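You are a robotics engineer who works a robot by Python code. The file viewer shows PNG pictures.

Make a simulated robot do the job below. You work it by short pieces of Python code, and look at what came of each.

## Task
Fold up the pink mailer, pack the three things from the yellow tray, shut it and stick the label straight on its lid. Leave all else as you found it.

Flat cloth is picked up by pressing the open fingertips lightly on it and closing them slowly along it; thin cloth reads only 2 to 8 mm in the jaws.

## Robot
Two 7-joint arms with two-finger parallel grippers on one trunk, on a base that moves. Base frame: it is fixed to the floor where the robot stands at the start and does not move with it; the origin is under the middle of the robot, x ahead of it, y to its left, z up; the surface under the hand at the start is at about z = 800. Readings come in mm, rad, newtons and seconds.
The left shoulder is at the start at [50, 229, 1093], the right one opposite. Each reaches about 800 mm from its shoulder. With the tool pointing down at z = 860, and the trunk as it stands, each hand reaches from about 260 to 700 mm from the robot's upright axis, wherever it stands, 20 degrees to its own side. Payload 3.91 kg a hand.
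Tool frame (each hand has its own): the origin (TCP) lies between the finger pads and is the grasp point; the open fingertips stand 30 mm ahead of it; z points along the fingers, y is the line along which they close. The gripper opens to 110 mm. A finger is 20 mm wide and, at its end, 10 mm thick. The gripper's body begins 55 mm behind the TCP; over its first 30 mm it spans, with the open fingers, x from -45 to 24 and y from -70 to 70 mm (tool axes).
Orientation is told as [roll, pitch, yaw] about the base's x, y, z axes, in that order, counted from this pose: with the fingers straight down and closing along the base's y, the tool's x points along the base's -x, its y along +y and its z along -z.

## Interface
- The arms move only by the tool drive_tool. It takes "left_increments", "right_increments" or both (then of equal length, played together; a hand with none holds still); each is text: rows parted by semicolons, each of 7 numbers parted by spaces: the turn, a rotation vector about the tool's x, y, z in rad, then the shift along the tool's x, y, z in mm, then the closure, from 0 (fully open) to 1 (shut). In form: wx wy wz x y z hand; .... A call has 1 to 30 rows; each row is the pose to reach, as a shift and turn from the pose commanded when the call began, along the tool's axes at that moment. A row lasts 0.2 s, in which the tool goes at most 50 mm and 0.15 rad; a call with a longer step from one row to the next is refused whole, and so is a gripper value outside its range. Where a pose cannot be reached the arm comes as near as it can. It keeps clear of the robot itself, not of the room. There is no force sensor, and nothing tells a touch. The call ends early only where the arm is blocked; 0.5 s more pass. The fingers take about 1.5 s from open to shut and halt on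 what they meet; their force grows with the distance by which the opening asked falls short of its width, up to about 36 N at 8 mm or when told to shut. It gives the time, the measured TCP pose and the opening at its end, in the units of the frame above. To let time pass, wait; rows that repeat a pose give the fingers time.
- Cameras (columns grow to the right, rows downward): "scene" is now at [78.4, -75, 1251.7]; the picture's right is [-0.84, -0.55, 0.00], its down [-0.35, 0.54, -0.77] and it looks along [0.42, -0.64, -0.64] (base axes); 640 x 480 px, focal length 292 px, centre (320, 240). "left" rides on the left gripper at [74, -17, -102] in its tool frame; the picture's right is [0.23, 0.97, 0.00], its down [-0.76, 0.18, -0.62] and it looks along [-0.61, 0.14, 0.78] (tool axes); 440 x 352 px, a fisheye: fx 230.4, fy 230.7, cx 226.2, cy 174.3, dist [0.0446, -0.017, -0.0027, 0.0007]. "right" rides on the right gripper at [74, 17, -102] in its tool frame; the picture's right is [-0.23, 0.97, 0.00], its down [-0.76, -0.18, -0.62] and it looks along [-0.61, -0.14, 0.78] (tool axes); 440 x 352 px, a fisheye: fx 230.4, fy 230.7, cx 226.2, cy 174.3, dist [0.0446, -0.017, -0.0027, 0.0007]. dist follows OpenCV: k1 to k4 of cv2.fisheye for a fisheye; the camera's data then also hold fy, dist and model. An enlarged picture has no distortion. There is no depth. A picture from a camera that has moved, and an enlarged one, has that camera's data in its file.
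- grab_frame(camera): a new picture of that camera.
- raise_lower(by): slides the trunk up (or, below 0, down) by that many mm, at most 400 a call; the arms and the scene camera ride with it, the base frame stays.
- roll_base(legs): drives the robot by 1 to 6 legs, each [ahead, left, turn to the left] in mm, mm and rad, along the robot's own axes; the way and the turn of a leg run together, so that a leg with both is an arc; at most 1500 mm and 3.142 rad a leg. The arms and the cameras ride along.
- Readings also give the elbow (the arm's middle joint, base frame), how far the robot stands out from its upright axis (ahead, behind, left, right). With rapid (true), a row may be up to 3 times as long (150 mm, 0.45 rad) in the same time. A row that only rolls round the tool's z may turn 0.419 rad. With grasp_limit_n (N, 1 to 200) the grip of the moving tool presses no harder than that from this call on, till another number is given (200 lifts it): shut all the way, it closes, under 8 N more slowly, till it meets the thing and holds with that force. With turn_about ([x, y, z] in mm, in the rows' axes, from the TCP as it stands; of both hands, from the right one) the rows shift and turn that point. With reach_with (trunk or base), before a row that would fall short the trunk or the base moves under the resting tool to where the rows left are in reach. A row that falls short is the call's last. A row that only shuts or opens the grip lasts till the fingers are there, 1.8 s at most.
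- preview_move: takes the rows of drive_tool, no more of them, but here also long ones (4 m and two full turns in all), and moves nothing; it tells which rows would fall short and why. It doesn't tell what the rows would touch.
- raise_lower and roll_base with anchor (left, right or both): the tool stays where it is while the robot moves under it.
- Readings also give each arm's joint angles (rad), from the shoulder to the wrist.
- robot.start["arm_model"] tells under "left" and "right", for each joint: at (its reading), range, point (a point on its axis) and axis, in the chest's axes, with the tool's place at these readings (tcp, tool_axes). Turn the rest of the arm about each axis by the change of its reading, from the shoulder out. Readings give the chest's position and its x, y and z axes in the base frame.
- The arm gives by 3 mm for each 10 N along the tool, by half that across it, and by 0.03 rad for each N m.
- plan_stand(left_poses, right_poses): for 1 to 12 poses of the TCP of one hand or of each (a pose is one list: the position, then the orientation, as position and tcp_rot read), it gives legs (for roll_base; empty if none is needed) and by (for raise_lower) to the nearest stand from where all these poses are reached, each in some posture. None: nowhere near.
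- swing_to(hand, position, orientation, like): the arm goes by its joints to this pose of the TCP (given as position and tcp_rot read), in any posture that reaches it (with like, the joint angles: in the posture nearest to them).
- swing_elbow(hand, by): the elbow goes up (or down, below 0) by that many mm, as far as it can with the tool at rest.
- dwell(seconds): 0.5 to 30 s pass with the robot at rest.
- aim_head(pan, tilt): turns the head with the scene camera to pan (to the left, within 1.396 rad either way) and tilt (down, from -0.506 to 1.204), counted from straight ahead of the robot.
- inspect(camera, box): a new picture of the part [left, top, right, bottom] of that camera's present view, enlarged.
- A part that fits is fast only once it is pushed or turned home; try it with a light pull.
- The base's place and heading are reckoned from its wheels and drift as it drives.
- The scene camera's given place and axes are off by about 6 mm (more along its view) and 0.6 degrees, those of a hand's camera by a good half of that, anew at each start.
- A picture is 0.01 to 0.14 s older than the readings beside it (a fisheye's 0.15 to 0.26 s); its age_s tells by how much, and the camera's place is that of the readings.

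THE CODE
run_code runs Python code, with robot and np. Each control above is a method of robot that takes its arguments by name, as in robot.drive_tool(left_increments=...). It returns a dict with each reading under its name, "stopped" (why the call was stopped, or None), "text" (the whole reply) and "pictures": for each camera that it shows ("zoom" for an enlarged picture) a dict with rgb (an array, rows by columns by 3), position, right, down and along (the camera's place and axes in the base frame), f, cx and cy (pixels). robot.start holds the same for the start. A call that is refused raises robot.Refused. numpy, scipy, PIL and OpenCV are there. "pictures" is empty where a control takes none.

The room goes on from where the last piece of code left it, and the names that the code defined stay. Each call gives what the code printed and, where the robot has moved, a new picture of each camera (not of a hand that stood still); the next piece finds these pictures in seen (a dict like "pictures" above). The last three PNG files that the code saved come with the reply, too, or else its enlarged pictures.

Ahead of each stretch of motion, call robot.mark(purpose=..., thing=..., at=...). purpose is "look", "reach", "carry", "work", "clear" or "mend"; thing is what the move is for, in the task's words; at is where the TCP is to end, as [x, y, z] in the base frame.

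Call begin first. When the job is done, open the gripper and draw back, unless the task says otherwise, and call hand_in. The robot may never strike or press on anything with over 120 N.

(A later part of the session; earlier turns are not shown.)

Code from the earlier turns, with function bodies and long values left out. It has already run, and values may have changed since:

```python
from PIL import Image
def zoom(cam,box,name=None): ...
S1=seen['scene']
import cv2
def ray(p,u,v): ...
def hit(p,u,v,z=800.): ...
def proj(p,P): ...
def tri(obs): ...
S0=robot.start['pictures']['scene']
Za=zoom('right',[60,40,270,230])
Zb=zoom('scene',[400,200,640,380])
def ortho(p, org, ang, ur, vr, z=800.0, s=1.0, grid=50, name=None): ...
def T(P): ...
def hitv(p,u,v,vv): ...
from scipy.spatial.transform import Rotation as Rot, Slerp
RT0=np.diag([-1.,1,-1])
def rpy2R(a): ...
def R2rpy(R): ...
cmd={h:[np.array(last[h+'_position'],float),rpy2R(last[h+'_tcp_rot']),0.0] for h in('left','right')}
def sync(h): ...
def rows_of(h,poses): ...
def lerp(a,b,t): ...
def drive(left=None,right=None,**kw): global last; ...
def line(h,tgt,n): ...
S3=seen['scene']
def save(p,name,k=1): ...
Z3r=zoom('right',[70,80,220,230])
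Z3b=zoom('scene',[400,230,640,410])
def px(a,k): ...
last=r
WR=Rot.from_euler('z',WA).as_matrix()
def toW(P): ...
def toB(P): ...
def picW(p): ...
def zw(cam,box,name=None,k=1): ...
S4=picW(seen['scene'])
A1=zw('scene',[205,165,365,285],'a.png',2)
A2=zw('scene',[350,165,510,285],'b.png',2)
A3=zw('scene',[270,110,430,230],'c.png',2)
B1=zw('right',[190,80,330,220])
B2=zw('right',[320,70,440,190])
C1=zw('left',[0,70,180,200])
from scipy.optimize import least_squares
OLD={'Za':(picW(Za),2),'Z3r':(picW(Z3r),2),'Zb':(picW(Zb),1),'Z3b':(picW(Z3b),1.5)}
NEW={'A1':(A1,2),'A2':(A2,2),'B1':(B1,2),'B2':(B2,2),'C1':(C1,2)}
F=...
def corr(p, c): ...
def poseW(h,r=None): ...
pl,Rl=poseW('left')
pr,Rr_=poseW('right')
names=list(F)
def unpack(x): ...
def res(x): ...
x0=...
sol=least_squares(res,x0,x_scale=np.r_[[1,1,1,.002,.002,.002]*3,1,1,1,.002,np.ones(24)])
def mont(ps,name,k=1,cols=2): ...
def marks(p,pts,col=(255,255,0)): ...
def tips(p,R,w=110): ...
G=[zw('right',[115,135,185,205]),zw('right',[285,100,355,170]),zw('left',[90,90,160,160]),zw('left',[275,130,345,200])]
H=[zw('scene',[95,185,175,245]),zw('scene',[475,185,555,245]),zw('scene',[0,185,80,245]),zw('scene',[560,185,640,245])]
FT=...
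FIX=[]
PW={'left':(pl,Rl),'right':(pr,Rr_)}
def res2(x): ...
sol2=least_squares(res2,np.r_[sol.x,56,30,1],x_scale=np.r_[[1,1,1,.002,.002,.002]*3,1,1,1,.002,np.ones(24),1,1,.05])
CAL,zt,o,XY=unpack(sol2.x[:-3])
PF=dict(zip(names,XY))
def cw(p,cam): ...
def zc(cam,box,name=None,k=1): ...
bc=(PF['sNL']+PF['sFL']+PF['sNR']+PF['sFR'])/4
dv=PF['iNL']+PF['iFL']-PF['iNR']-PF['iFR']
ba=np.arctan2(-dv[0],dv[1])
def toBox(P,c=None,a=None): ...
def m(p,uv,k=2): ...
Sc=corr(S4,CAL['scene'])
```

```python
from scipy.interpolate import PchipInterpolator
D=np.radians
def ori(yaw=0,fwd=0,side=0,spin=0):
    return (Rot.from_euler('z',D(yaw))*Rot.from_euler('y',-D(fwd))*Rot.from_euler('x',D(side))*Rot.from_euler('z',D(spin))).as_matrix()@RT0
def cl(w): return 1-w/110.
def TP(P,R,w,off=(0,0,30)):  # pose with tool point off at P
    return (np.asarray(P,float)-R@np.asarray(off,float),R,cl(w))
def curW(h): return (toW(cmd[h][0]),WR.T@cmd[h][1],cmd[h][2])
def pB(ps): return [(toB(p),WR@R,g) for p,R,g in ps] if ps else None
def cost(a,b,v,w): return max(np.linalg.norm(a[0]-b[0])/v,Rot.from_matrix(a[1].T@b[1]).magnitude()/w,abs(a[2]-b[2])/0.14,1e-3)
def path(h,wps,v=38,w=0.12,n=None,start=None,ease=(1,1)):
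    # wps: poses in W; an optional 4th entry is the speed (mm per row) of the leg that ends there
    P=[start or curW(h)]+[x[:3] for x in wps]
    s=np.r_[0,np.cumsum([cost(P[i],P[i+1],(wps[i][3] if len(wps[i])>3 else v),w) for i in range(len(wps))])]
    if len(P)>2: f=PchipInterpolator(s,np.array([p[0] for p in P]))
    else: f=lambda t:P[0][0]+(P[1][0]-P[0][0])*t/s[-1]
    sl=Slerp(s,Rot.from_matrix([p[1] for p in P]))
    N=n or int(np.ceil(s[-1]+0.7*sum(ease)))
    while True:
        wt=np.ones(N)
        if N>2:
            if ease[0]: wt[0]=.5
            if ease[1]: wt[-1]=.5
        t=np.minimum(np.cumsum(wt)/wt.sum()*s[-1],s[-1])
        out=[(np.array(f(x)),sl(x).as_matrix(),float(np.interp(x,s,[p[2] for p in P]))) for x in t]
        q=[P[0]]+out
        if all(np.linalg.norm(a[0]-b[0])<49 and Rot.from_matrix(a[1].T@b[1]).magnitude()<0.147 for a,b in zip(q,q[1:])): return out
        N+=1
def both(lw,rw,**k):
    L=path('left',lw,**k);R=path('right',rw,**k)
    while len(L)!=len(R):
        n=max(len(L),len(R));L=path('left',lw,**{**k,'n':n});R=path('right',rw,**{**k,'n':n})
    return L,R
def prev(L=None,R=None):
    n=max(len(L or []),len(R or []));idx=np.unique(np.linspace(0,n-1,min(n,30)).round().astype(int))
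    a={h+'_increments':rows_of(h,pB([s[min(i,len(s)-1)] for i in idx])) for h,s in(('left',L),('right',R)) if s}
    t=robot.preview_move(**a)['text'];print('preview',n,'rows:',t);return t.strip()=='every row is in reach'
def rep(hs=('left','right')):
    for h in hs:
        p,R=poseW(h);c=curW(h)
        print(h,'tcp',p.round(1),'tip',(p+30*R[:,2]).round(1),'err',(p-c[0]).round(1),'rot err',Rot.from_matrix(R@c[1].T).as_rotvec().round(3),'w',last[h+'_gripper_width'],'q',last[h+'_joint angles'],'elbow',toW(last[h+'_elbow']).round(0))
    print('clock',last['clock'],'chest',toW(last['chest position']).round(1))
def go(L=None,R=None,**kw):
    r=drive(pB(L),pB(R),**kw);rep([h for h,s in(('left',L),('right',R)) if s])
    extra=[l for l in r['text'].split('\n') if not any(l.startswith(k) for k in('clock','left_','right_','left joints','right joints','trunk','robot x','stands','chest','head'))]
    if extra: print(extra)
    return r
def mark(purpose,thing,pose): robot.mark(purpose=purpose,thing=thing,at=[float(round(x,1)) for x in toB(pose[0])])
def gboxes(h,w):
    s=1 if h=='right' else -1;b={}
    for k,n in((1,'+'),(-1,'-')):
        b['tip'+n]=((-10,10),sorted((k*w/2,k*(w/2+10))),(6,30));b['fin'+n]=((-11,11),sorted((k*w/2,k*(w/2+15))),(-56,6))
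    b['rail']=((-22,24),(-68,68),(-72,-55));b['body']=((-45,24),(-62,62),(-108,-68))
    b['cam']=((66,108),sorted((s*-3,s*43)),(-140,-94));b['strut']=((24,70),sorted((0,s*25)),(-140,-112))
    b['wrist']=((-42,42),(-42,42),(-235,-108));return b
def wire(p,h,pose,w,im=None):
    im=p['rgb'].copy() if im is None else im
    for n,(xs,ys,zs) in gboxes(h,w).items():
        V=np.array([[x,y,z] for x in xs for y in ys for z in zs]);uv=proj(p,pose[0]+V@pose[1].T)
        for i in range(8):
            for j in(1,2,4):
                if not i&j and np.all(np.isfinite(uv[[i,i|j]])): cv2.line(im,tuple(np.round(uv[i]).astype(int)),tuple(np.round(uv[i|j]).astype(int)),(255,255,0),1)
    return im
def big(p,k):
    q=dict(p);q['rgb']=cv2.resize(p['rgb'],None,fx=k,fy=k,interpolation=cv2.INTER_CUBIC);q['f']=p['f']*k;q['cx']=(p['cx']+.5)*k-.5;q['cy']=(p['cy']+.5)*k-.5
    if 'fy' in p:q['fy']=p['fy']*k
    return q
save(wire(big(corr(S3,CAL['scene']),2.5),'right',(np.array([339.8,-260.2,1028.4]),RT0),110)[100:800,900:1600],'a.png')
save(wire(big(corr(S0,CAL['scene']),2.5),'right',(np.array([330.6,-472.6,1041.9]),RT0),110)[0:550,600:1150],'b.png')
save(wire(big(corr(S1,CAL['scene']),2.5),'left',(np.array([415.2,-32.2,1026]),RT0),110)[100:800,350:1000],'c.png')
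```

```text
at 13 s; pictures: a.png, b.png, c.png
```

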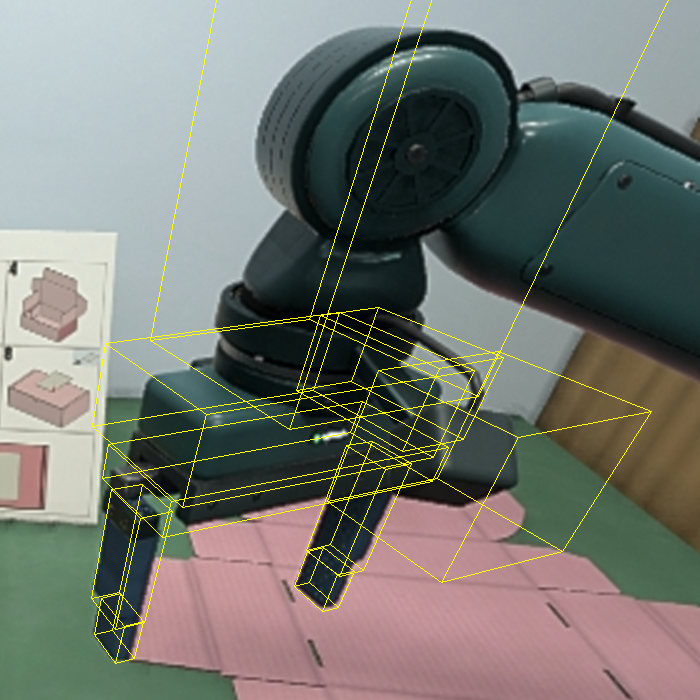

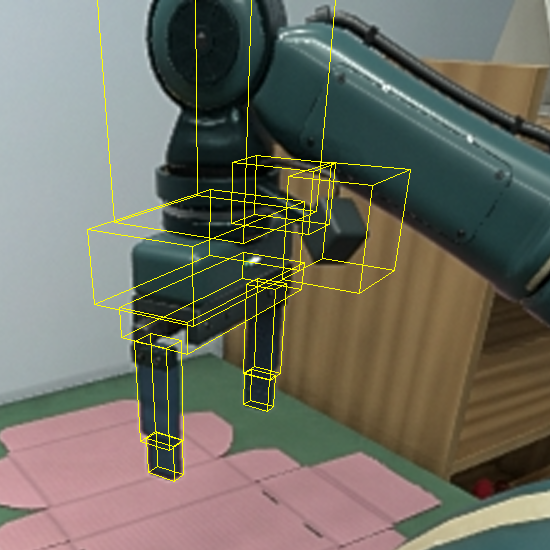

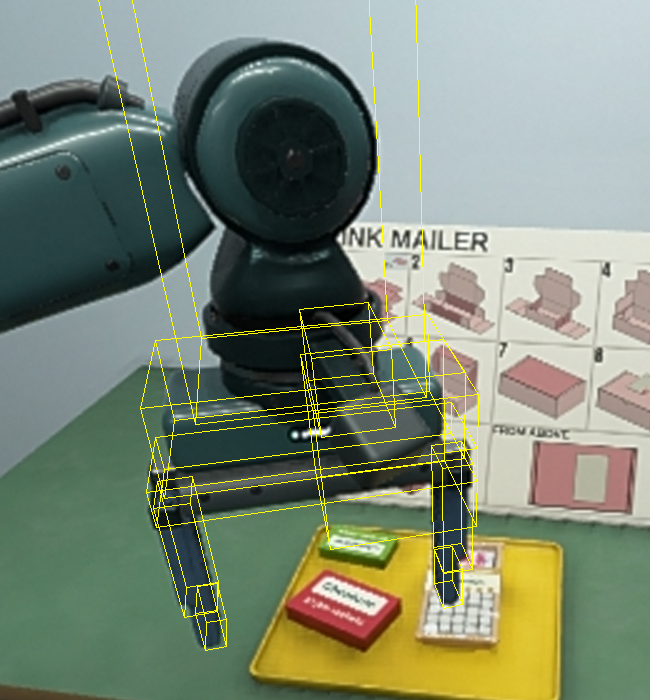

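```python
def gboxes(h,w):
    s=1 if h=='right' else -1;b={}
    for k,n in((1,'+'),(-1,'-')):
        b['tip'+n]=((-10,10),sorted((k*w/2,k*(w/2+10))),(6,30));b['fin'+n]=((-11,11),sorted((k*w/2,k*(w/2+15))),(-56,6))
    b['rail']=((-20,24),(-64,64),(-72,-55));b['body']=((-36,24),(-58,58),(-102,-68))
    b['cam']=((64,100),sorted((s*2,s*38)),(-128,-92));b['strut']=((24,70),sorted((0,s*25)),(-132,-108))
    b['neck']=((-34,34),(-34,34),(-150,-102));b['wrist']=((-42,42),(-42,42),(-232,-150));return b
ZT=799.5
def Hm(axis,pt,deg):
    M=np.eye(4);M[:3,:3]=Rot.from_rotvec(np.array(axis,float)*D(deg)).as_matrix();M[:3,3]=np.array(pt)-M[:3,:3]@np.array(pt);return M
BOX=dict(x=564.,y=-69.3,a=np.degrees(ba),F=0,B=0,lid=0,flap=0,eFL=0,eFR=0,eBL=0,eBR=0,sL=0,sR=0,rL=0,rR=0,wL=0,wR=0)
def frames(b):
    M0=np.eye(4);M0[:3,:3]=Rot.from_euler('z',D(b['a'])).as_matrix();M0[:3,3]=[b['x'],b['y'],ZT+b.get('dz',0)]
    M0=M0@Hm([0,1,0],[0,0,0],b.get('pitch',0))@Hm([1,0,0],[0,0,0],b.get('roll',0))
    f={'base':M0};z=-.8
    f['F']=M0@Hm([0,1,0],[-77,0,z],b['F']);f['B']=M0@Hm([0,-1,0],[77,0,z],b['B'])
    f['lid']=f['B']@Hm([0,-1,0],[151.5,0,z],b['lid']);f['flap']=f['lid']@Hm([0,-1,0],[300.5,0,z],b['flap'])
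    for n,s in(('L',1),('R',-1)):
        f['eF'+n]=f['F']@Hm([s,0,0],[0,s*119,z],b['eF'+n]);f['eB'+n]=f['B']@Hm([s,0,0],[0,s*119,z],b['eB'+n])
        f['w'+n]=f['lid']@Hm([s,0,0],[0,s*110.4,z],b['w'+n]);f['s'+n]=M0@Hm([s,0,0],[0,s*121.5,z],b['s'+n])
        f['t'+n]=f['s'+n]@Hm([s,0,0],[0,s*197.5,z],b['r'+n]/2);f['r'+n]=f['t'+n]@Hm([s,0,0],[0,s*203.4,z],b['r'+n]/2)
    return f
POLY={'base':[(-77,-121.5),(-77,121.5),(77,121.5),(77,-121.5)],'F':[(-151.7,-119),(-151.7,119),(-77,119),(-77,-119)],'B':[(77,-119),(77,119),(151.5,119),(151.5,-119)],
'lid':[(151.5,-110.4),(151.5,110.4),(300.3,110.4),(300.3,-110.4)],'flap':[(300.5,-105),(300.5,105),(350,105),(362,98),(368.4,84),(368.4,-84),(362,-98),(350,-105)]}
for n,s in(('L',1),('R',-1)):
    for k,sx in(('F',-1),('B',1)): POLY['e'+k+n]=[(sx*x,s*y) for x,y in[(80,119),(80,187.8),(83.6,191.2),(133.5,191.2),(146.2,166.6),(150,119)]]
    POLY['w'+n]=[(x,s*y) for x,y in[(153,110.4),(159.9,132.2),(181.7,153.6),(218.3,176.3),(270.6,176.3),(293,110.4)]]
    POLY['s'+n]=[(x,s*y) for x,y in[(-78,121.5),(-78,197.5),(78,197.5),(78,121.5)]]
    POLY['t'+n]=[(x,s*y) for x,y in[(-73,197.5),(-73,203.4),(73,203.4),(73,197.5)]]
    POLY['r'+n]=[(x,s*y) for x,y in[(-73,203.4),(-71.3,277),(71.3,277),(73,203.4)]]
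def PP(b,n,X,Y,Z=0): return (frames(b)[n]@[X,Y,Z,1])[:3]
def polys(b):
    f=frames(b);return {n:np.array([(f[n]@[x,y,0,1])[:3] for x,y in P]) for n,P in POLY.items()}
def over(p,b,im=None,only=None):
    im=p['rgb'].copy() if im is None else im
    for n,V in polys(b).items():
        if only and n not in only: continue
        t=np.linspace(0,1,8)[:,None];Q=np.vstack([V[i]*(1-t)+V[(i+1)%len(V)]*t for i in range(len(V))])
        uv=proj(p,Q);uv=uv[np.all(np.isfinite(uv),1)&(np.abs(uv).max(1)<8000)]
        if len(uv)>1: cv2.polylines(im,[np.round(uv*8).astype(np.int32)],False,(0,255,255),1,cv2.LINE_AA,3)
    return im
from matplotlib.path import Path as _P
```

```text
Traceback (most recent call last):
  File "code23", line 43, in <module>
    from matplotlib.path import Path as _P
ModuleNotFoundError: No module named 'matplotlib'
at 13 s; pictures: none, as the robot has not moved
```

```python
SAMP={}
for n,P in POLY.items():
    P=np.array(P,np.float32);g=[(x,y) for x in np.arange(P[:,0].min(),P[:,0].max(),5) for y in np.arange(P[:,1].min(),P[:,1].max(),5) if cv2.pointPolygonTest(P,(float(x),float(y)),False)>0]
    for i in range(len(P)):
        a,b_=P[i],P[(i+1)%len(P)];g+=[tuple(a+(b_-a)*t) for t in np.linspace(0,1,int(np.linalg.norm(a-b_)/3)+2)]
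    SAMP[n]=np.array([[x,y,-.8,1] for x,y in g])
def grid(o,a,b,s=10):
    o,a,b=map(lambda x:np.array(x,float),(o,a,b));return np.array([o+a*i+b*j for i in np.linspace(0,1,int(np.linalg.norm(a)/s)+2) for j in np.linspace(0,1,int(np.linalg.norm(b)/s)+2)])
OBS={'table':np.vstack([grid((400,-386,798),(610,0,0),(0,1000,0),7),grid((400,-386,798),(0,0,-25),(0,1000,0),6)]),'shelf':grid((485,-390,798),(520,0,0),(0,0,380)),
     'board':grid((700,212,798),(75,0,290),(0,430,0)),'tray':grid((438,338,830),(222,0,0),(0,262,0))}
def sdbox(Q,bx):
    c=np.array([(a+b)/2 for a,b in bx]);h=np.array([(b-a)/2 for a,b in bx]);d=np.abs(Q-c)-h
    return np.linalg.norm(np.maximum(d,0),axis=1)+np.minimum(d.max(1),0)
def clear(h,pose,b=None,other=None,lim=12):
    S=dict(OBS)
    if b is not None:
        f=frames(b);S.update({n:(SAMP[n]@f[n].T)[:,:3] for n in SAMP})
    if other is not None:
        oh='left' if h=='right' else 'right'
        S['hand']=np.vstack([np.array([[x,y,z] for x in np.linspace(*bx[0],6) for y in np.linspace(*bx[1],8) for z in np.linspace(*bx[2],6)]) for bx in gboxes(oh,110*(1-other[2])).values()])@other[1].T+other[0]
    out={}
    for n,Q in S.items():
        Q=(Q-pose[0])@pose[1];Q=Q[(np.abs(Q[:,0])<160)&(np.abs(Q[:,1])<130)]
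        if not len(Q): continue
        for k,bx in gboxes(h,110*(1-pose[2])).items():
            d=sdbox(Q,bx).min()
            if d<(lim if n!='hand' else lim+15): out[k+'/'+n]=round(float(d),1)
    return out
def check(h,ps,b=None,other=None,lim=12,every=False):
    worst={}
    for i,p in enumerate(ps):
        c=clear(h,p,b[i] if isinstance(b,list) else b,other[min(i,len(other)-1)] if isinstance(other,list) else other,lim)
        if every: print(i,(p[0]+30*p[1][:,2]).round(0),c)
        for k,d in c.items():
            if k not in worst or d<worst[k][0]: worst[k]=(d,i)
    print(h,len(ps),'rows; nearest:',worst)
Rh=ori(spin=BOX['a']);Ph=PP(BOX,'base',15,-62)
Rp=path('right',[TP(Ph+[-25,-15,70],Rh,64),TP(Ph+[0,0,14],Rh,60)+(25,),TP(Ph+[0,0,-3],Rh,60)+(8,)])
check('right',Rp,BOX);prev(R=Rp)
```

```text
right 14 rows; nearest: {'tip+/table': (-1.5, 13), 'tip-/table': (-1.5, 13), 'tip+/base': (-2.2, 13), 'tip-/base': (-2.2, 13)}
preview 14 rows: every row is in reach
at 13 s; pictures: scene
```

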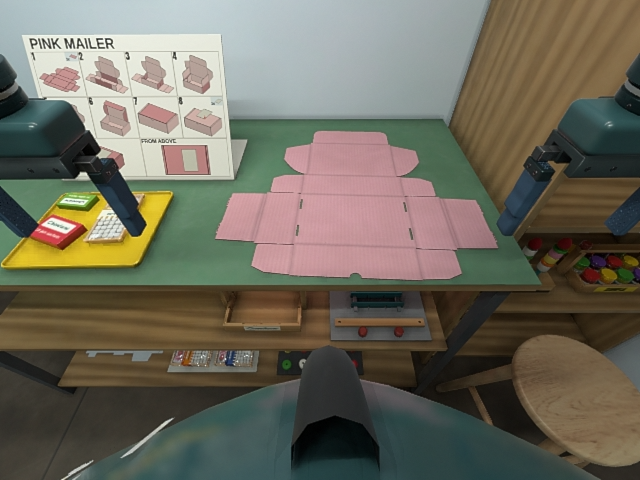

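```python
mark('reach','pink mailer',Rp[-1]);go(R=Rp)
p=zc('scene',[270,150,470,300]);save(wire(p,'right',poseW('right'),last['right_gripper_width'],over(p,BOX)),'a.png',1.5)
```

```text
right tcp [ 575.9 -132.1  833.5] tip [ 576.1 -132.1  803.5] err [ 0.1 -0.1  7. ] rot err [ 0.001 -0.007  0.002] w 60.1 q [1.414, 0.358, -1.518, 1.105, 1.438, -1.497, 0.798] elbow [ 345. -320. 1047.]
clock 15.9 chest [  -1.3   -1.1 1090.6]
at 16 s; pictures: scene, right, a.png
```

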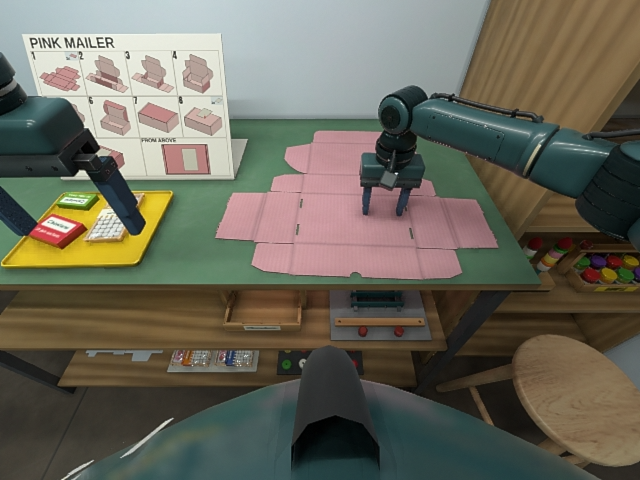

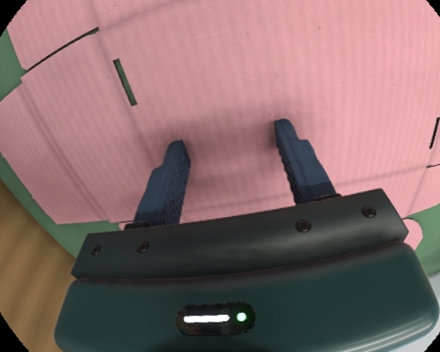

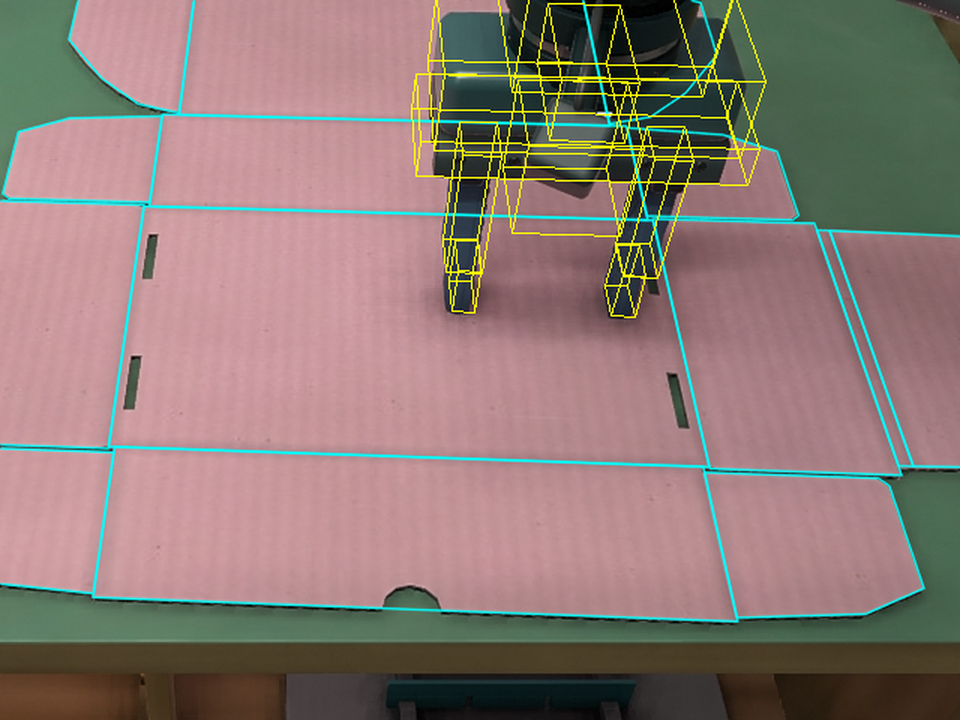

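```python
E1=zw('right',[60,10,220,170],'a.png',2)
E2=zw('scene',[350,180,420,232],'b.png',1.5)
E3=zw('right',[380,80,440,180],'c.png',2)
```

```text
at 16 s; pictures: a.png, b.png, c.png
```

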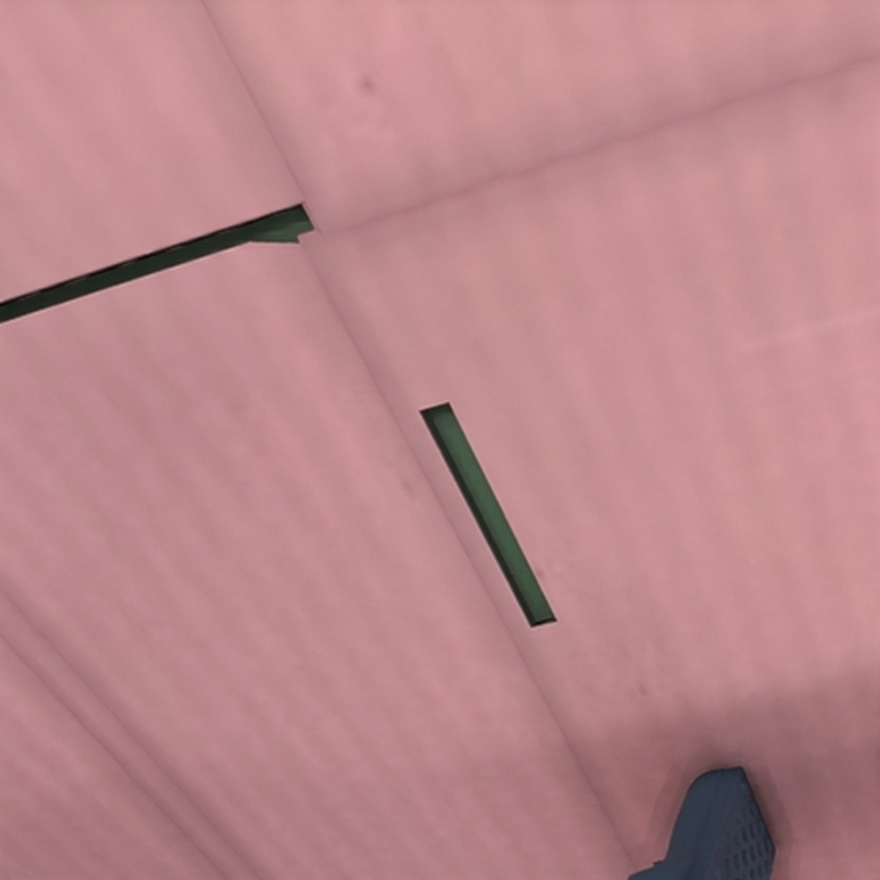

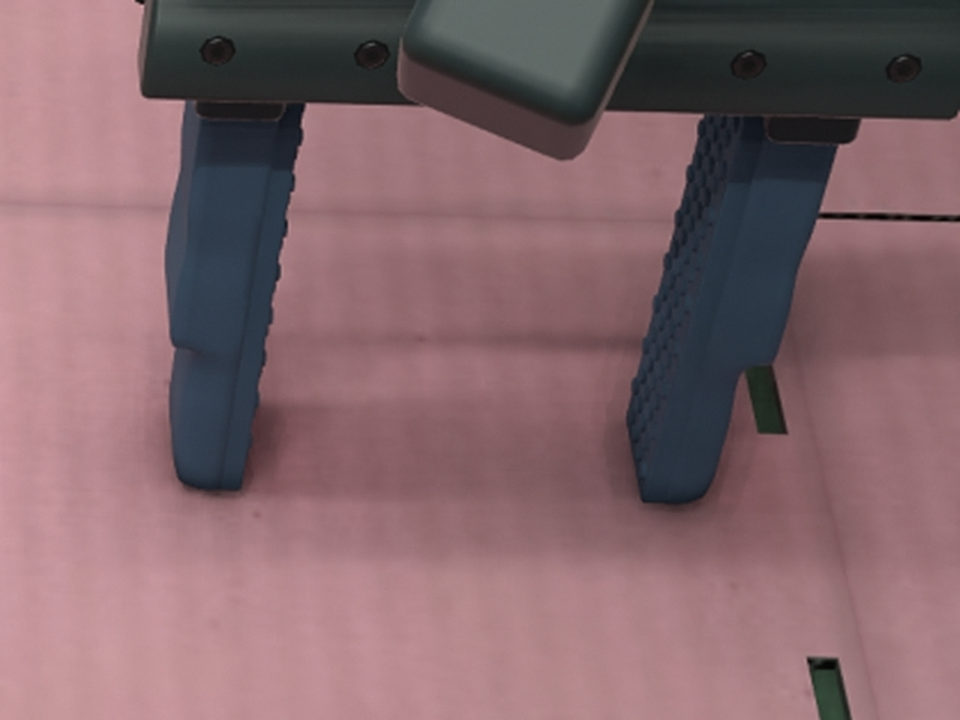

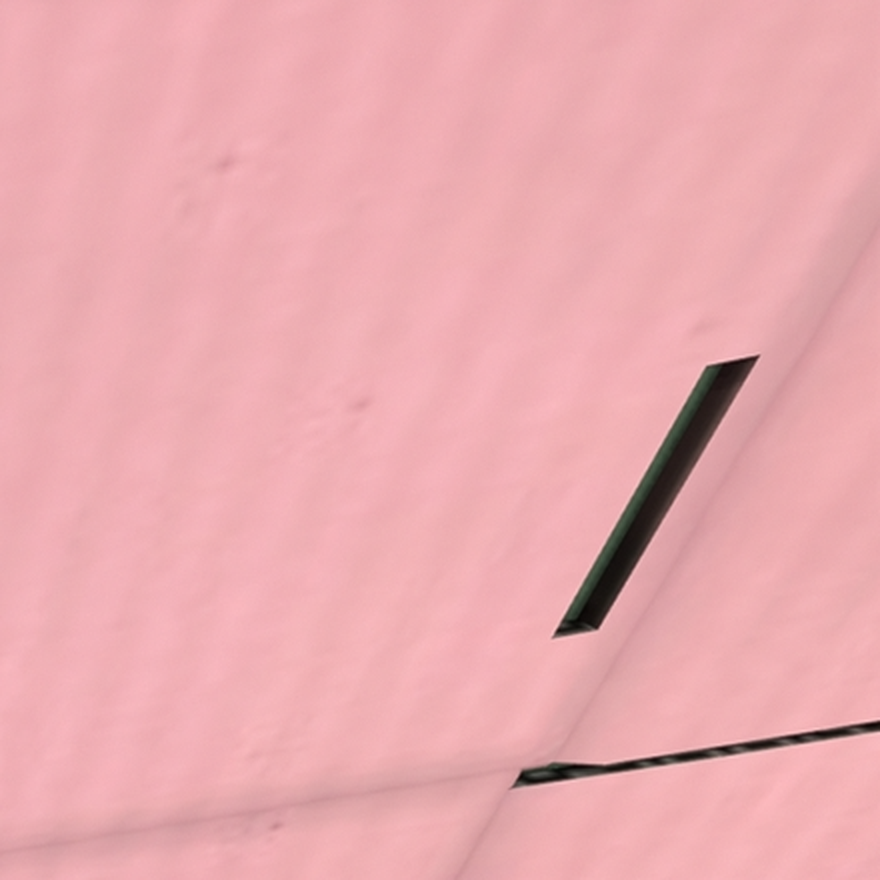

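```python
NEW['E1']=(E1,2);NEW['E3']=(E3,2);F['sNR']['E1']=(490,517);F['sFL']['E3']=(649,505)
pe,Re=poseW('right')
def res3(x):
    out=list(res2(x));C,z,_,_=unpack(x[:-3]);hw,tz,fx=x[-3:];q=corr(E2,C['scene'])
    for s,uv in((1,(241,489)),(-1,(644,501))):
        X=pe+Re@[10*fx,s*(hw-25),tz];out+=list((proj(q,X)-px(uv,1.5))/q['f']*np.linalg.norm(X-q['position'])/0.6)
    return np.array(out+[(z-803.3)/0.6])
sol3=least_squares(res3,sol2.x,x_scale=np.r_[[1,1,1,.002,.002,.002]*3,1,1,1,.002,np.ones(24),1,1,.05]);CAL,zt,o,XY=unpack(sol3.x[:-3])
print(CAL,zt,o,sol3.x[-3:],np.sqrt(np.mean(sol3.fun**2)),sol3.fun[-5:]);PF=dict(zip(names,XY));print(dict(zip(names,XY.round(1).tolist())))
bc=(PF['sNL']+PF['sFL']+PF['sNR']+PF['sFR'])/4;dv=PF['iNL']+PF['iFL']-PF['iNR']-PF['iFR'];ba=np.arctan2(-dv[0],dv[1]);print(bc,ba,np.linalg.norm(dv)/4)
Sc=corr(S4,CAL['scene']);print('edge',[hit(Sc,*a,zt-1.6).round(0) for a in [(0,285),(320,284.5),(541,284)]])
```

```text
{'scene': array([-3.003, -1.108,  7.886,  0.006, -0.001,  0.004]), 'left': array([ 3.83 ,  4.631,  1.267,  0.005, -0.   , -0.003]), 'right': array([-3.649,  0.35 , -5.696,  0.004, -0.001, -0.001])} 802.7579803696443 [-2.099  1.029 -0.003] [55.975 28.667  0.975] 0.7989028865390536 [ 1.87  -1.439  2.005 -1.457 -0.903]
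{'FL': [417.8, 57.1], 'FR': [405.5, -179.1], 'sNL': [527.5, 47.4], 'sFL': [608.6, 43.0], 'sNR': [515.3, -181.8], 'sFR': [596.6, -186.2], 'iNL': [505.6, 210.1], 'iNR': [477.3, -340.9], 'iFR': [619.0, -348.5], 'iFL': [646.8, 202.8], 'eR': [418.9, -252.3], 'eL': [438.5, 127.9]}
[562.002 -69.376] -0.05081133611401221 275.92290557876566
edge [array([400., 563., 801.]), array([398.,   2., 801.]), array([ 397., -383.,  801.])]
at 16 s; pictures: none, as the robot has not moved
```

```python
ZT=803.0;OBS['table'][:,2]+=3.3
BOX.update(x=562.,y=-69.4,a=-2.9)
def inbox(b,Pw): return (np.linalg.inv(frames(b)['base'])@np.r_[Pw,1])[:3]
hb=inbox(BOX,curW('right')[0]);print(hb)
B1_=dict(BOX,x=498,y=0,a=0)
Rp=[TP(PP(BOX,'base',hb[0],hb[1],-3),ori(spin=-2.9),60)+(4,),TP(PP(B1_,'base',hb[0],hb[1],-3),ori(),60)+(12,)]
RF=ori(yaw=-25,fwd=42);OF=(-10,8,30)
def frontC(b,th,r=57,Y=68):
    al=D(45);t=D(th)
    if th<45: X,Z=-77-74.7*np.cos(t)+(74.7-r)*np.cos(al),74.7*np.sin(t)-(74.7-r)*np.sin(al)
    else: X,Z=-77-r*np.cos(t),r*np.sin(t)
    return PP(b,'base',X-1.6*np.sin(t),Y,Z-1.6*np.cos(t))
Lp=[TP(frontC(B1_,0)+[-40,10,-4],RF,0,OF)]
L,R=both(Lp,Rp);check('left',L,B1_,R);prev(L,R)
```

```text
[ 16.976 -61.803  23.5  ]
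left 11 rows; nearest: {}
preview 11 rows: left hand would fall short: row 5, 6, 7, 8, 9, 10, 11 (row 5: joint 4 at its end (1 is at the shoulder); short by 20.0 mm and 0.052 rad; the last pose is in reach with the trunk moved by 50.0 mm; with reach_with the robot looks for a place from which the rows are in reach)
at 16 s; pictures: scene
```

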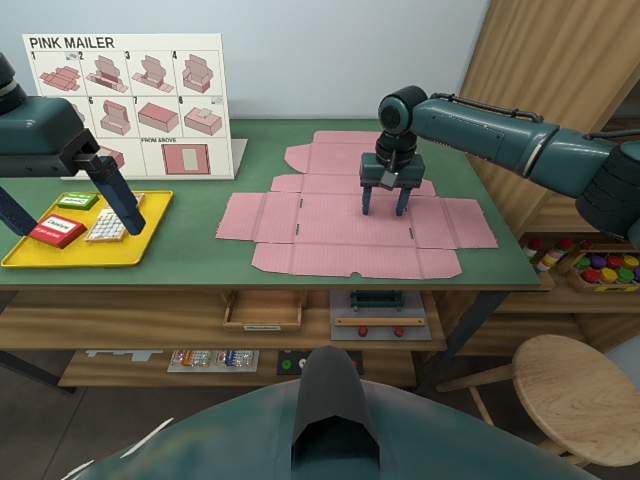

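```python
AM=robot.start['arm_model']
def fk(h,q,full=False):
    m_=AM[h];M=np.eye(4);pts=[];axs=[]
    for i in range(7):
        pts.append((M@np.r_[m_['point'][i],1])[:3]);axs.append(M[:3,:3]@m_['axis'][i])
        a=np.array(m_['axis'][i]);M=M@Hm(a/np.linalg.norm(a),m_['point'][i],np.degrees(q[i]-m_['at'][i]))
    p=(M@np.r_[m_['tcp'],1])[:3];R=M[:3,:3]@np.array(m_['tool_axes']).T
    return (p,R,np.array(pts),np.array(axs)) if full else (p,R)
def chest(): 
    A=np.array(last['chest axes'],float);A=A if abs(np.arctan2(A[0,1],A[0,0])-last['robot x, y, heading'][2])<.02 else A.T
    return toW(last['chest position']),WR.T@A.T
def ik(h,pose,q,ch=None,it=40):
    c,C=ch or chest();pt=C.T@(pose[0]-c);Rt=C.T@pose[1];lo,hi=np.array(AM[h]['range']).T;q=np.array(q,float)
    for _ in range(it):
        p,R,P,A=fk(h,q,True);e=np.r_[(pt-p)/300,Rot.from_matrix(Rt@R.T).as_rotvec()]
        J=np.vstack([np.cross(A,p-P).T/300,A.T]);Ji=J.T@np.linalg.inv(J@J.T+1e-4*np.eye(6))
        g=np.clip((lo+.35-q),0,None)-np.clip(q-(hi-.35),0,None)
        dq=Ji@e+0.3*(np.eye(7)-Ji@J)@g;dq*=min(1,.3/np.abs(dq).max());q=np.clip(q+dq,lo,hi)
        if np.abs(dq).max()<2e-3: break
    p,R,P,A=fk(h,q,True)
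    return q,np.linalg.norm(pt-p),Rot.from_matrix(Rt@R.T).magnitude(),P@C.T+c
def iks(h,ps,q=None,ch=None,show=3):
    q=last[h+'_joint angles'] if q is None else q;lo,hi=np.array(AM[h]['range']).T;mm=(9,0,0);we=0
    for i,p in enumerate(ps):
        q,e,er,P=ik(h,p,q,ch);mg=np.minimum(q-lo,hi-q);we=max(we,e+er*100)
        if mg.min()<mm[0]:mm=(round(mg.min(),2),'j%d'%(mg.argmin()+1),i)
        if show and(i%show==0 or i==len(ps)-1):print(i,q.round(2),round(e,1),round(er,3),'elb',P[3].round(0),'wr',P[5].round(0))
    print(h,'min margin',mm,'worst err',round(we,1));return q
c,C=chest();print(c,C);p_,R_=fk('right',last['right_joint angles']);print(C@p_+c,poseW('right')[0])
for yaw,fwd in[(-25,42),(0,42),(0,35),(15,38),(-50,40)]:
    RF=ori(yaw=yaw,fwd=fwd);print(yaw,fwd);iks('left',[TP(frontC(B1_,0)+[-25,0,-4],RF,0,OF),TP(frontC(B1_,20),RF,0,OF),TP(frontC(B1_,45),RF,0,OF),TP(frontC(B1_,100),RF,0,OF)],show=1)
```

```text
[  -1.281   -1.081 1090.6  ] [[ 1.    -0.001 -0.001]
 [ 0.001  1.     0.   ]
 [ 0.001 -0.     1.   ]]
[ 576.973 -130.229  832.941] [ 575.919 -132.114  833.5  ]
-25 42
0 [ 1.12  0.7  -1.91  2.5   0.12 -1.44  1.53] 0.0 0.0 elb [269. 414. 976.] wr [190. 126. 942.]
1 [ 1.22  0.73 -1.82  2.5   0.3  -1.39  1.48] 0.0 0.0 elb [ 277.  420. 1002.] wr [219. 126. 971.]
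2 [ 1.3   0.74 -1.75  2.49  0.44 -1.38  1.44] 0.0 0.0 elb [ 281.  422. 1023.] wr [236. 126. 999.]
3 [ 1.39  0.75 -1.69  2.36  0.59 -1.26  1.33] 0.0 0.0 elb [ 284.  425. 1044.] wr [ 286.  126. 1016.]
left min margin (np.float64(0.01), 'j4', 0) worst err 0.0
0 42
0 [ 1.44  0.25 -2.15  2.4   0.47 -1.77  2.3 ] 0.0 0.0 elb [ 349.  288. 1039.] wr [179.  60. 942.]
1 [ 1.54  0.31 -2.07  2.39  0.57 -1.69  2.22] 0.0 0.0 elb [ 349.  306. 1073.] wr [208.  60. 971.]
2 [ 1.62  0.35 -2.    2.39  0.66 -1.65  2.15] 0.0 0.0 elb [ 346.  317. 1096.] wr [225.  60. 999.]
3 [ 1.68  0.41 -1.96  2.28  0.73 -1.52  2.01] 0.0 0.0 elb [ 339.  336. 1116.] wr [ 275.   60. 1016.]
left min margin (np.float64(0.12), 'j4', 2) worst err 0.0
0 35
0 [ 1.41  0.34 -2.03  2.39  0.58 -1.69  2.17] 0.0 0.0 elb [ 342.  314. 1035.] wr [199.  60. 959.]
1 [ 1.5   0.39 -1.95  2.37  0.69 -1.64  2.08] 0.0 0.0 elb [ 341.  329. 1063.] wr [228.  60. 989.]
2 [ 1.57  0.42 -1.87  2.36  0.79 -1.61  2.01] 0.0 0.0 elb [ 339.  338. 1084.] wr [ 245.   60. 1017.]
3 [ 1.62  0.47 -1.83  2.23  0.86 -1.51  1.86] 0.0 0.0 elb [ 334.  351. 1100.] wr [ 295.   60. 1034.]
left min margin (np.float64(0.12), 'j4', 0) worst err 0.0
15 38
0 [ 1.6   0.08 -2.15  2.29  0.83 -1.69  2.61] 0.0 0.0 elb [ 359.  237. 1088.] wr [197.  23. 952.]
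1 [ 1.69  0.15 -2.09  2.28  0.9  -1.64  2.5 ] 0.0 0.0 elb [ 357.  257. 1118.] wr [226.  23. 982.]
2 [ 1.76  0.2  -2.03  2.27  0.97 -1.61  2.42] 0.0 0.0 elb [ 352.  271. 1140.] wr [ 243.   23. 1009.]
3 [ 1.81  0.26 -2.01  2.15  1.   -1.52  2.25] 0.0 0.0 elb [ 346.  290. 1154.] wr [ 293.   23. 1027.]
left min margin (np.float64(0.22), 'j4', 0) worst err 0.0
-50 40
0 [ 1.07  0.97 -1.75  2.47  0.4  -0.94  0.9 ] 0.0 0.0 elb [214. 473. 996.] wr [232. 177. 947.]
1 [ 1.2   0.97 -1.7   2.44  0.6  -0.93  0.83] 0.0 0.0 elb [ 226.  473. 1019.] wr [261. 177. 977.]
2 [ 1.3   0.97 -1.66  2.43  0.75 -0.94  0.79] 0.0 0.0 elb [ 233.  472. 1037.] wr [ 278.  177. 1004.]
3 [ 1.39  0.93 -1.64  2.28  0.95 -0.88  0.65] 0.0 0.0 elb [ 246.  465. 1054.] wr [ 327.  177. 1021.]
left min margin (np.float64(0.04), 'j4', 0) worst err 0.0
at 16 s; pictures: none, as the robot has not moved
```

```python
RF=ori(fwd=35);OF=(-10,0,30)
def frontC(b,th,Y=72):
    al=D(55);t=D(th)
    if th<55:
        e=27-10*max(th,0)/55;X,Z=-77-74.7*np.cos(t)+e*np.cos(al),74.7*np.sin(t)-e*np.sin(al)
    else: X,Z=-77-57.7*np.cos(t),57.7*np.sin(t)
    return PP(b,'base',X-1.6*np.sin(t),Y,Z-1.6*np.cos(t))
Lp=[TP([325,110,900],ori(fwd=18),30,OF),TP(frontC(B1_,0)+[-28,0,-6],RF,0,OF)]
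L,R=both(Lp,Rp);check('left',L,B1_,R);iks('left',L,show=0)
if prev(L,R):
    mark('work','pink mailer',R[-1]);go(L,R)
    p=zc('scene',[190,140,470,350]);save(over(p,B1_),'a.png',1.5)
```

```text
left 11 rows; nearest: {}
left min margin (np.float64(0.01), 'j4', 7) worst err 0.0
preview 11 rows: every row is in reach
left tcp [309.5  73.8 789.6] tip [326.7  73.9 765.1] err [ 1.1  1.8 -2.5] rot err [ 0.003 -0.002  0.001] w 0.0 q [1.344, 0.407, -2.047, 2.388, 0.48, -1.681, 2.119] elbow [ 330.  333. 1018.]
right tcp [514.4 -60.8 833.7] tip [514.5 -60.8 803.7] err [-0.6  1.   3.7] rot err [ 0.001 -0.006 -0.003] w 59.9 q [1.389, 0.318, -1.522, 1.354, 1.4, -1.522, 1.038] elbow [ 343. -308. 1039.]
clock 18.6 chest [  -1.6   -2.2 1092.7]
at 19 s; pictures: scene, right, left, a.png
```

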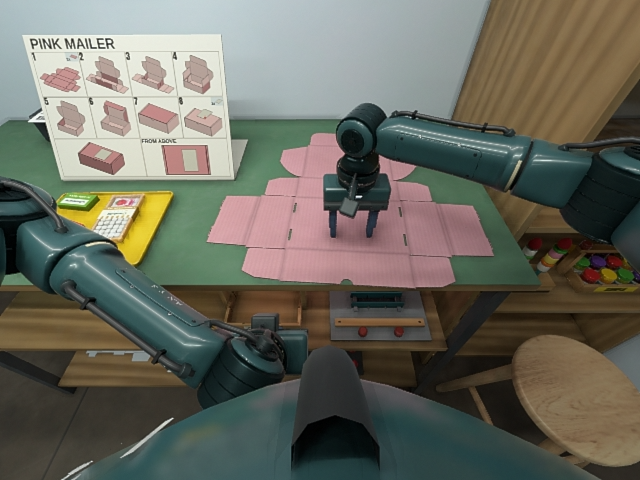

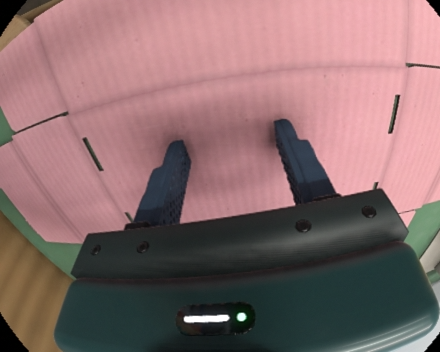

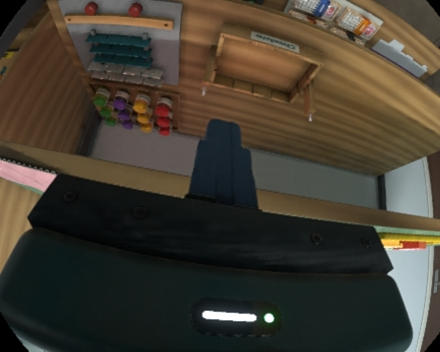

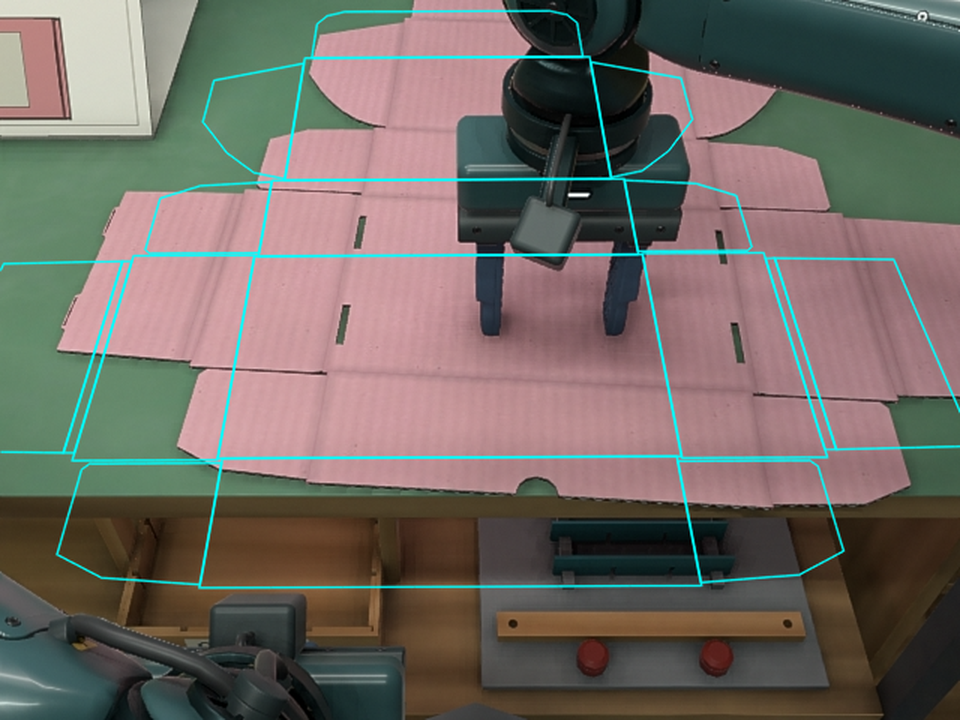

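```python
def fitbox(obs,b,keys=('x','y','a')):
    # obs: (picture, pixel, panel, X, Y)
    def f(x):
        bb=dict(b,**dict(zip(keys,x)));out=[]
        for p,uv,n,X,Y in obs:
            P=PP(bb,n,X,Y);out+=list((proj(p,P)-uv)/p['f']*np.linalg.norm(P-p['position']))
        return np.array(out+list((x-[b.get(k,0) for k in keys])*1e-3))
    s=least_squares(f,[float(b.get(k,0)) for k in keys]);bb=dict(b,**{k:round(float(v),1) for k,v in zip(keys,s.x)})
    print({k:bb[k] for k in keys},'resid',s.fun[:2*len(obs)].round(1));return bb
SL=[(-40.6,114.7),(40.6,114.7),(-40.6,-114.7),(40.6,-114.7)]
def slots(p,b,rad=22):
    im=p['rgb'].astype(int);g=((im[...,0]-im[...,1])<12).astype(np.uint8);n,lab,st,cen=cv2.connectedComponentsWithStats(g);obs=[]
    for X,Y in SL:
        P=PP(b,'base',X,Y);uv=proj(p,P);s=p['f']/np.linalg.norm(P-p['position']);c=[(np.linalg.norm(cen[i]-uv),i) for i in range(1,n) if 55*s*s<st[i,4]<170*s*s]
        if c and min(c)[0]<rad*s: obs.append((p,cen[min(c)[1]],'base',X,Y))
    return obs
BOX=fitbox(slots(p,dict(BOX,x=549,y=-55)),BOX)
c0=curW('right');d=np.array([-17,18,0.])
Rp=path('right',[(c0[0]+[0,0,-3],c0[1],c0[2],3),(c0[0]+d+[0,0,-3],c0[1],c0[2],3.5)])
mark('mend','pink mailer',Rp[-1]);go(R=Rp)
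p=zc('scene',[220,150,440,315]);b2=fitbox(slots(p,dict(BOX,x=BOX['x']-8,y=BOX['y']+9)),BOX);save(over(p,b2),'a.png',1.5)
```

```text
{'x': 548.2, 'y': -54.9, 'a': -4.1} resid [-0.3 -0.1 -0.2  0.1  0.2  0.1  0.3 -0.2]
right tcp [500.2 -44.9 831.8] tip [500.5 -44.9 801.8] err [ 2.2 -1.1  4.8] rot err [ 0.001 -0.008 -0.003] w 59.6 q [1.393, 0.298, -1.541, 1.4, 1.4, -1.517, 1.105] elbow [ 345. -304. 1042.]
clock 21.0 chest [  -2.4   -2.8 1094. ]
{'x': 538.6, 'y': -46.9, 'a': -4.5} resid [-0.3 -0.1 -0.3 -0.   0.2  0.1  0.3 -0.2]
at 21 s; pictures: scene, right, a.png
```

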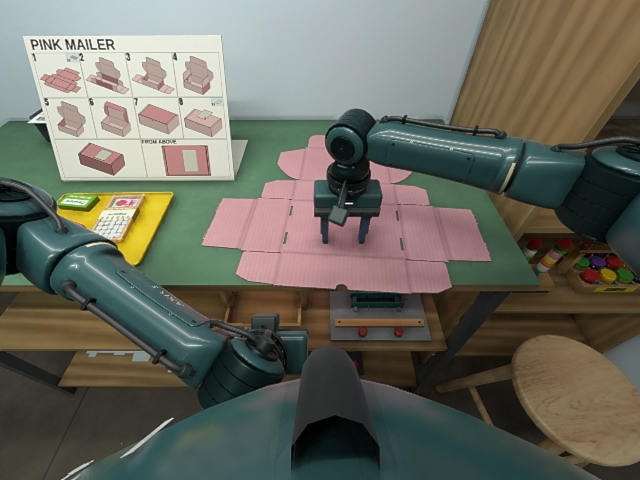

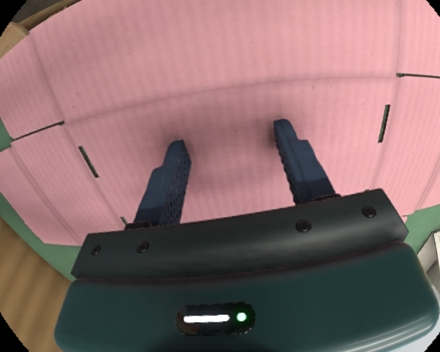

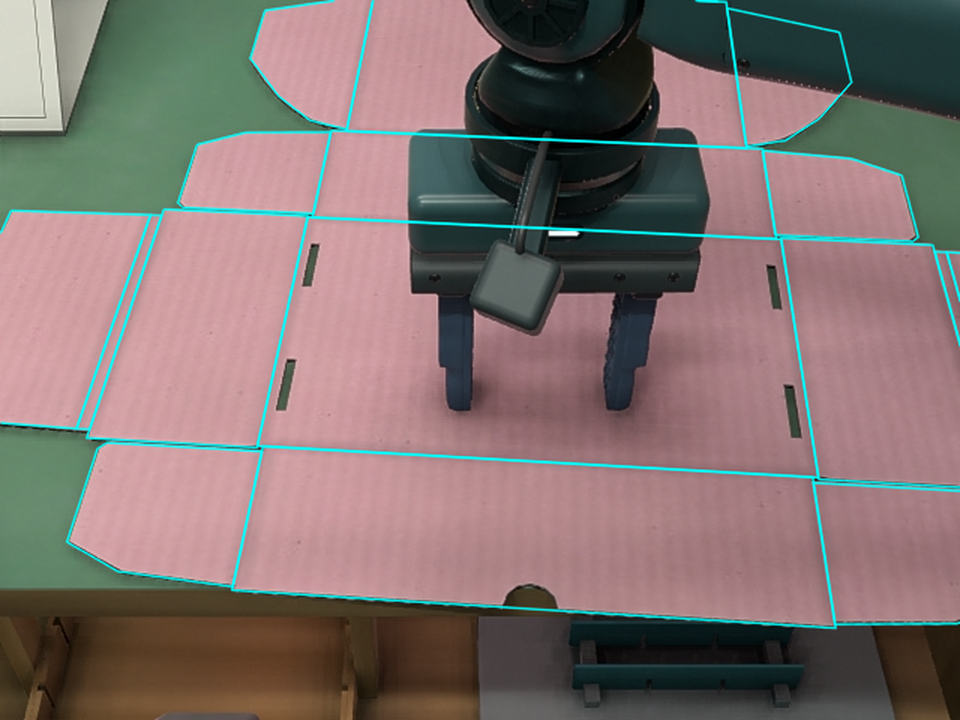

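```python
BOX=b2
RF=ori(yaw=-3,fwd=35)
def frontC(b,th,Y=30):
    al=D(55);t=D(th)
    if th<55:
        e=np.interp(th,[0,15,55],[10,10,15]);X,Z=-77-74.7*np.cos(t)+e*np.cos(al),74.7*np.sin(t)-e*np.sin(al)
    else: X,Z=-77-59.7*np.cos(t),59.7*np.sin(t)
    return PP(b,'base',X-1.6*np.sin(t),Y,Z-1.6*np.cos(t))
print(frontC(BOX,0),PP(BOX,'F',-151.7,30))
Rh=ori(spin=-4.5);c0=curW('right');Ph=PP(BOX,'base',36,-68)
Rw=[(c0[0]+[3,-3,20],c0[1],c0[2],14),TP(Ph+[-4,4,14],Rh,60)+(25,),TP(Ph+[0,0,-4],Rh,60)+(9,)]
Lw=[TP(frontC(BOX,0)+[-2,0,-14],RF,0,OF)+(20,)]
L,R=both(Lw,Rw);check('left',L,BOX,R);check('right',R,BOX);prev(L,R)
ths=[0,8,16,28,40,55,70,85,100]
L2=path('left',[TP(frontC(BOX,t),RF,0,OF)+(7 if t<10 else 11,) for t in ths],start=L[-1])
for t in (0,40,70,100,125): print(t,clear('left',TP(frontC(BOX,t),RF,0,OF),dict(BOX,F=t),R[-1]))
iks('left',L+L2,show=0)
p=zc('left',[0,130,160,250],'a.png',2)
```

```text
[395.439  -5.54  793.208] [389.721  -5.09  803.   ]
left 9 rows; nearest: {'tip+/table': (6.4, 8), 'tip-/table': (7.0, 8), 'tip+/F': (10.1, 8), 'fin+/F': (9.6, 8), 'tip-/F': (9.9, 8), 'fin-/F': (9.2, 8)}
right 9 rows; nearest: {'tip+/table': (-2.3, 8), 'tip-/table': (-2.3, 8), 'tip+/base': (-3.2, 8), 'tip-/base': (-3.2, 8)}
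preview 9 rows: every row is in reach
0 {'tip+/table': 4.5, 'tip-/table': 5.1, 'tip+/F': 0.5, 'tip-/F': 0.3}
40 {'tip+/F': 1.1, 'fin+/F': 11.1, 'tip-/F': 0.9, 'fin-/F': 10.9}
70 {'tip+/F': 1.5, 'fin+/F': 11.3, 'tip-/F': 1.3, 'fin-/F': 11.0}
100 {'tip+/F': 1.9, 'tip-/F': 1.7}
125 {'tip+/F': 2.2, 'tip-/F': 2.0, 'rail/hand': 18.9, 'body/hand': 13.6}
left min margin (np.float64(0.14), 'j4', 0) worst err 0.0
at 21 s; pictures: scene, a.png
```

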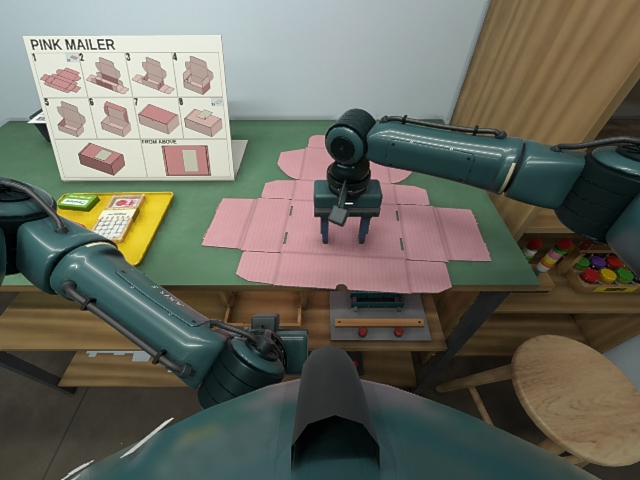

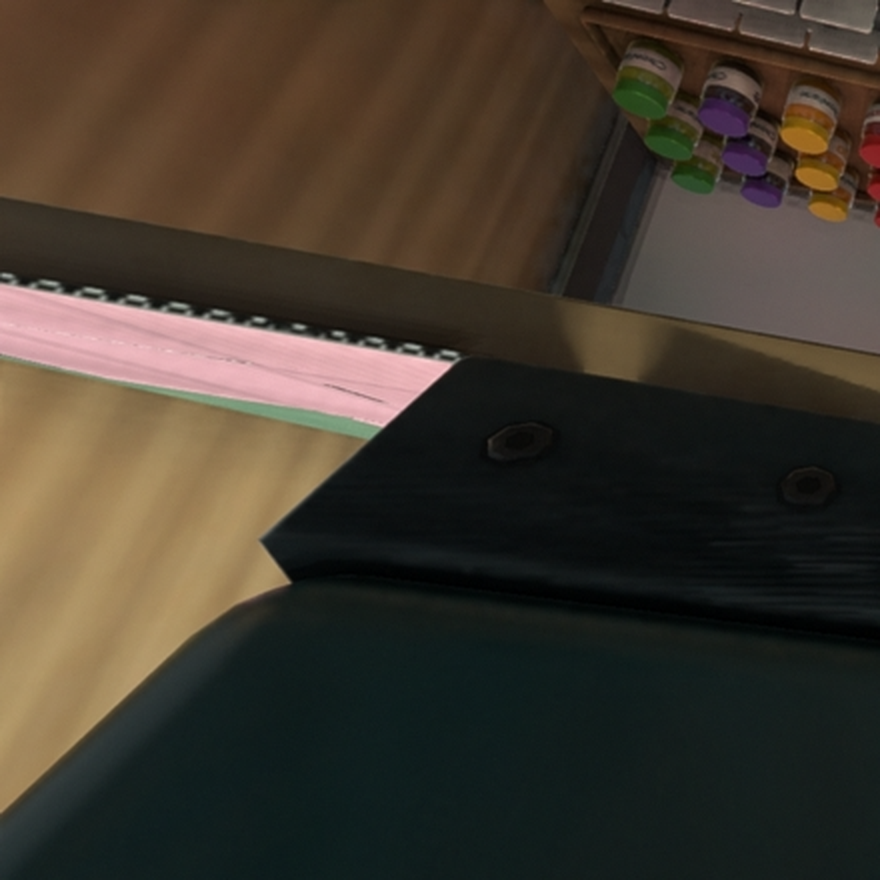

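```python
mark('reach','pink mailer front wall',L[-1]);go(L,R)
p=zc('scene',[220,150,440,315]);BOX=fitbox(slots(p,BOX),BOX)
p=zc('scene',[285,255,365,315]);save(wire(p,'left',curW('left'),0,over(p,BOX)),'a.png',1.5)
```

```text
left tcp [368.   -5.6 798.2] tip [385.2  -6.4 773.6] err [-0.  -1.4  0.2] rot err [ 0.001 -0.     0.003] w 0.0 q [1.381, 0.223, -1.915, 2.093, 0.635, -1.562, 1.965] elbow [ 348.  277. 1029.]
right tcp [ 570.3 -116.4  832.7] tip [ 570.3 -116.4  802.7] err [1.1 1.1 3.7] rot err [-0.    -0.002  0.003] w 60.1 q [1.395, 0.337, -1.497, 1.121, 1.415, -1.511, 0.86] elbow [ 345. -318. 1043.]
clock 23.1 chest [  -2.2   -2.5 1094. ]
{'x': 538.2, 'y': -46.6, 'a': -4.4} resid [-0.2  0.1 -0.1 -0.2  0.3  0. ]
at 23 s; pictures: scene, right, left, a.png
```

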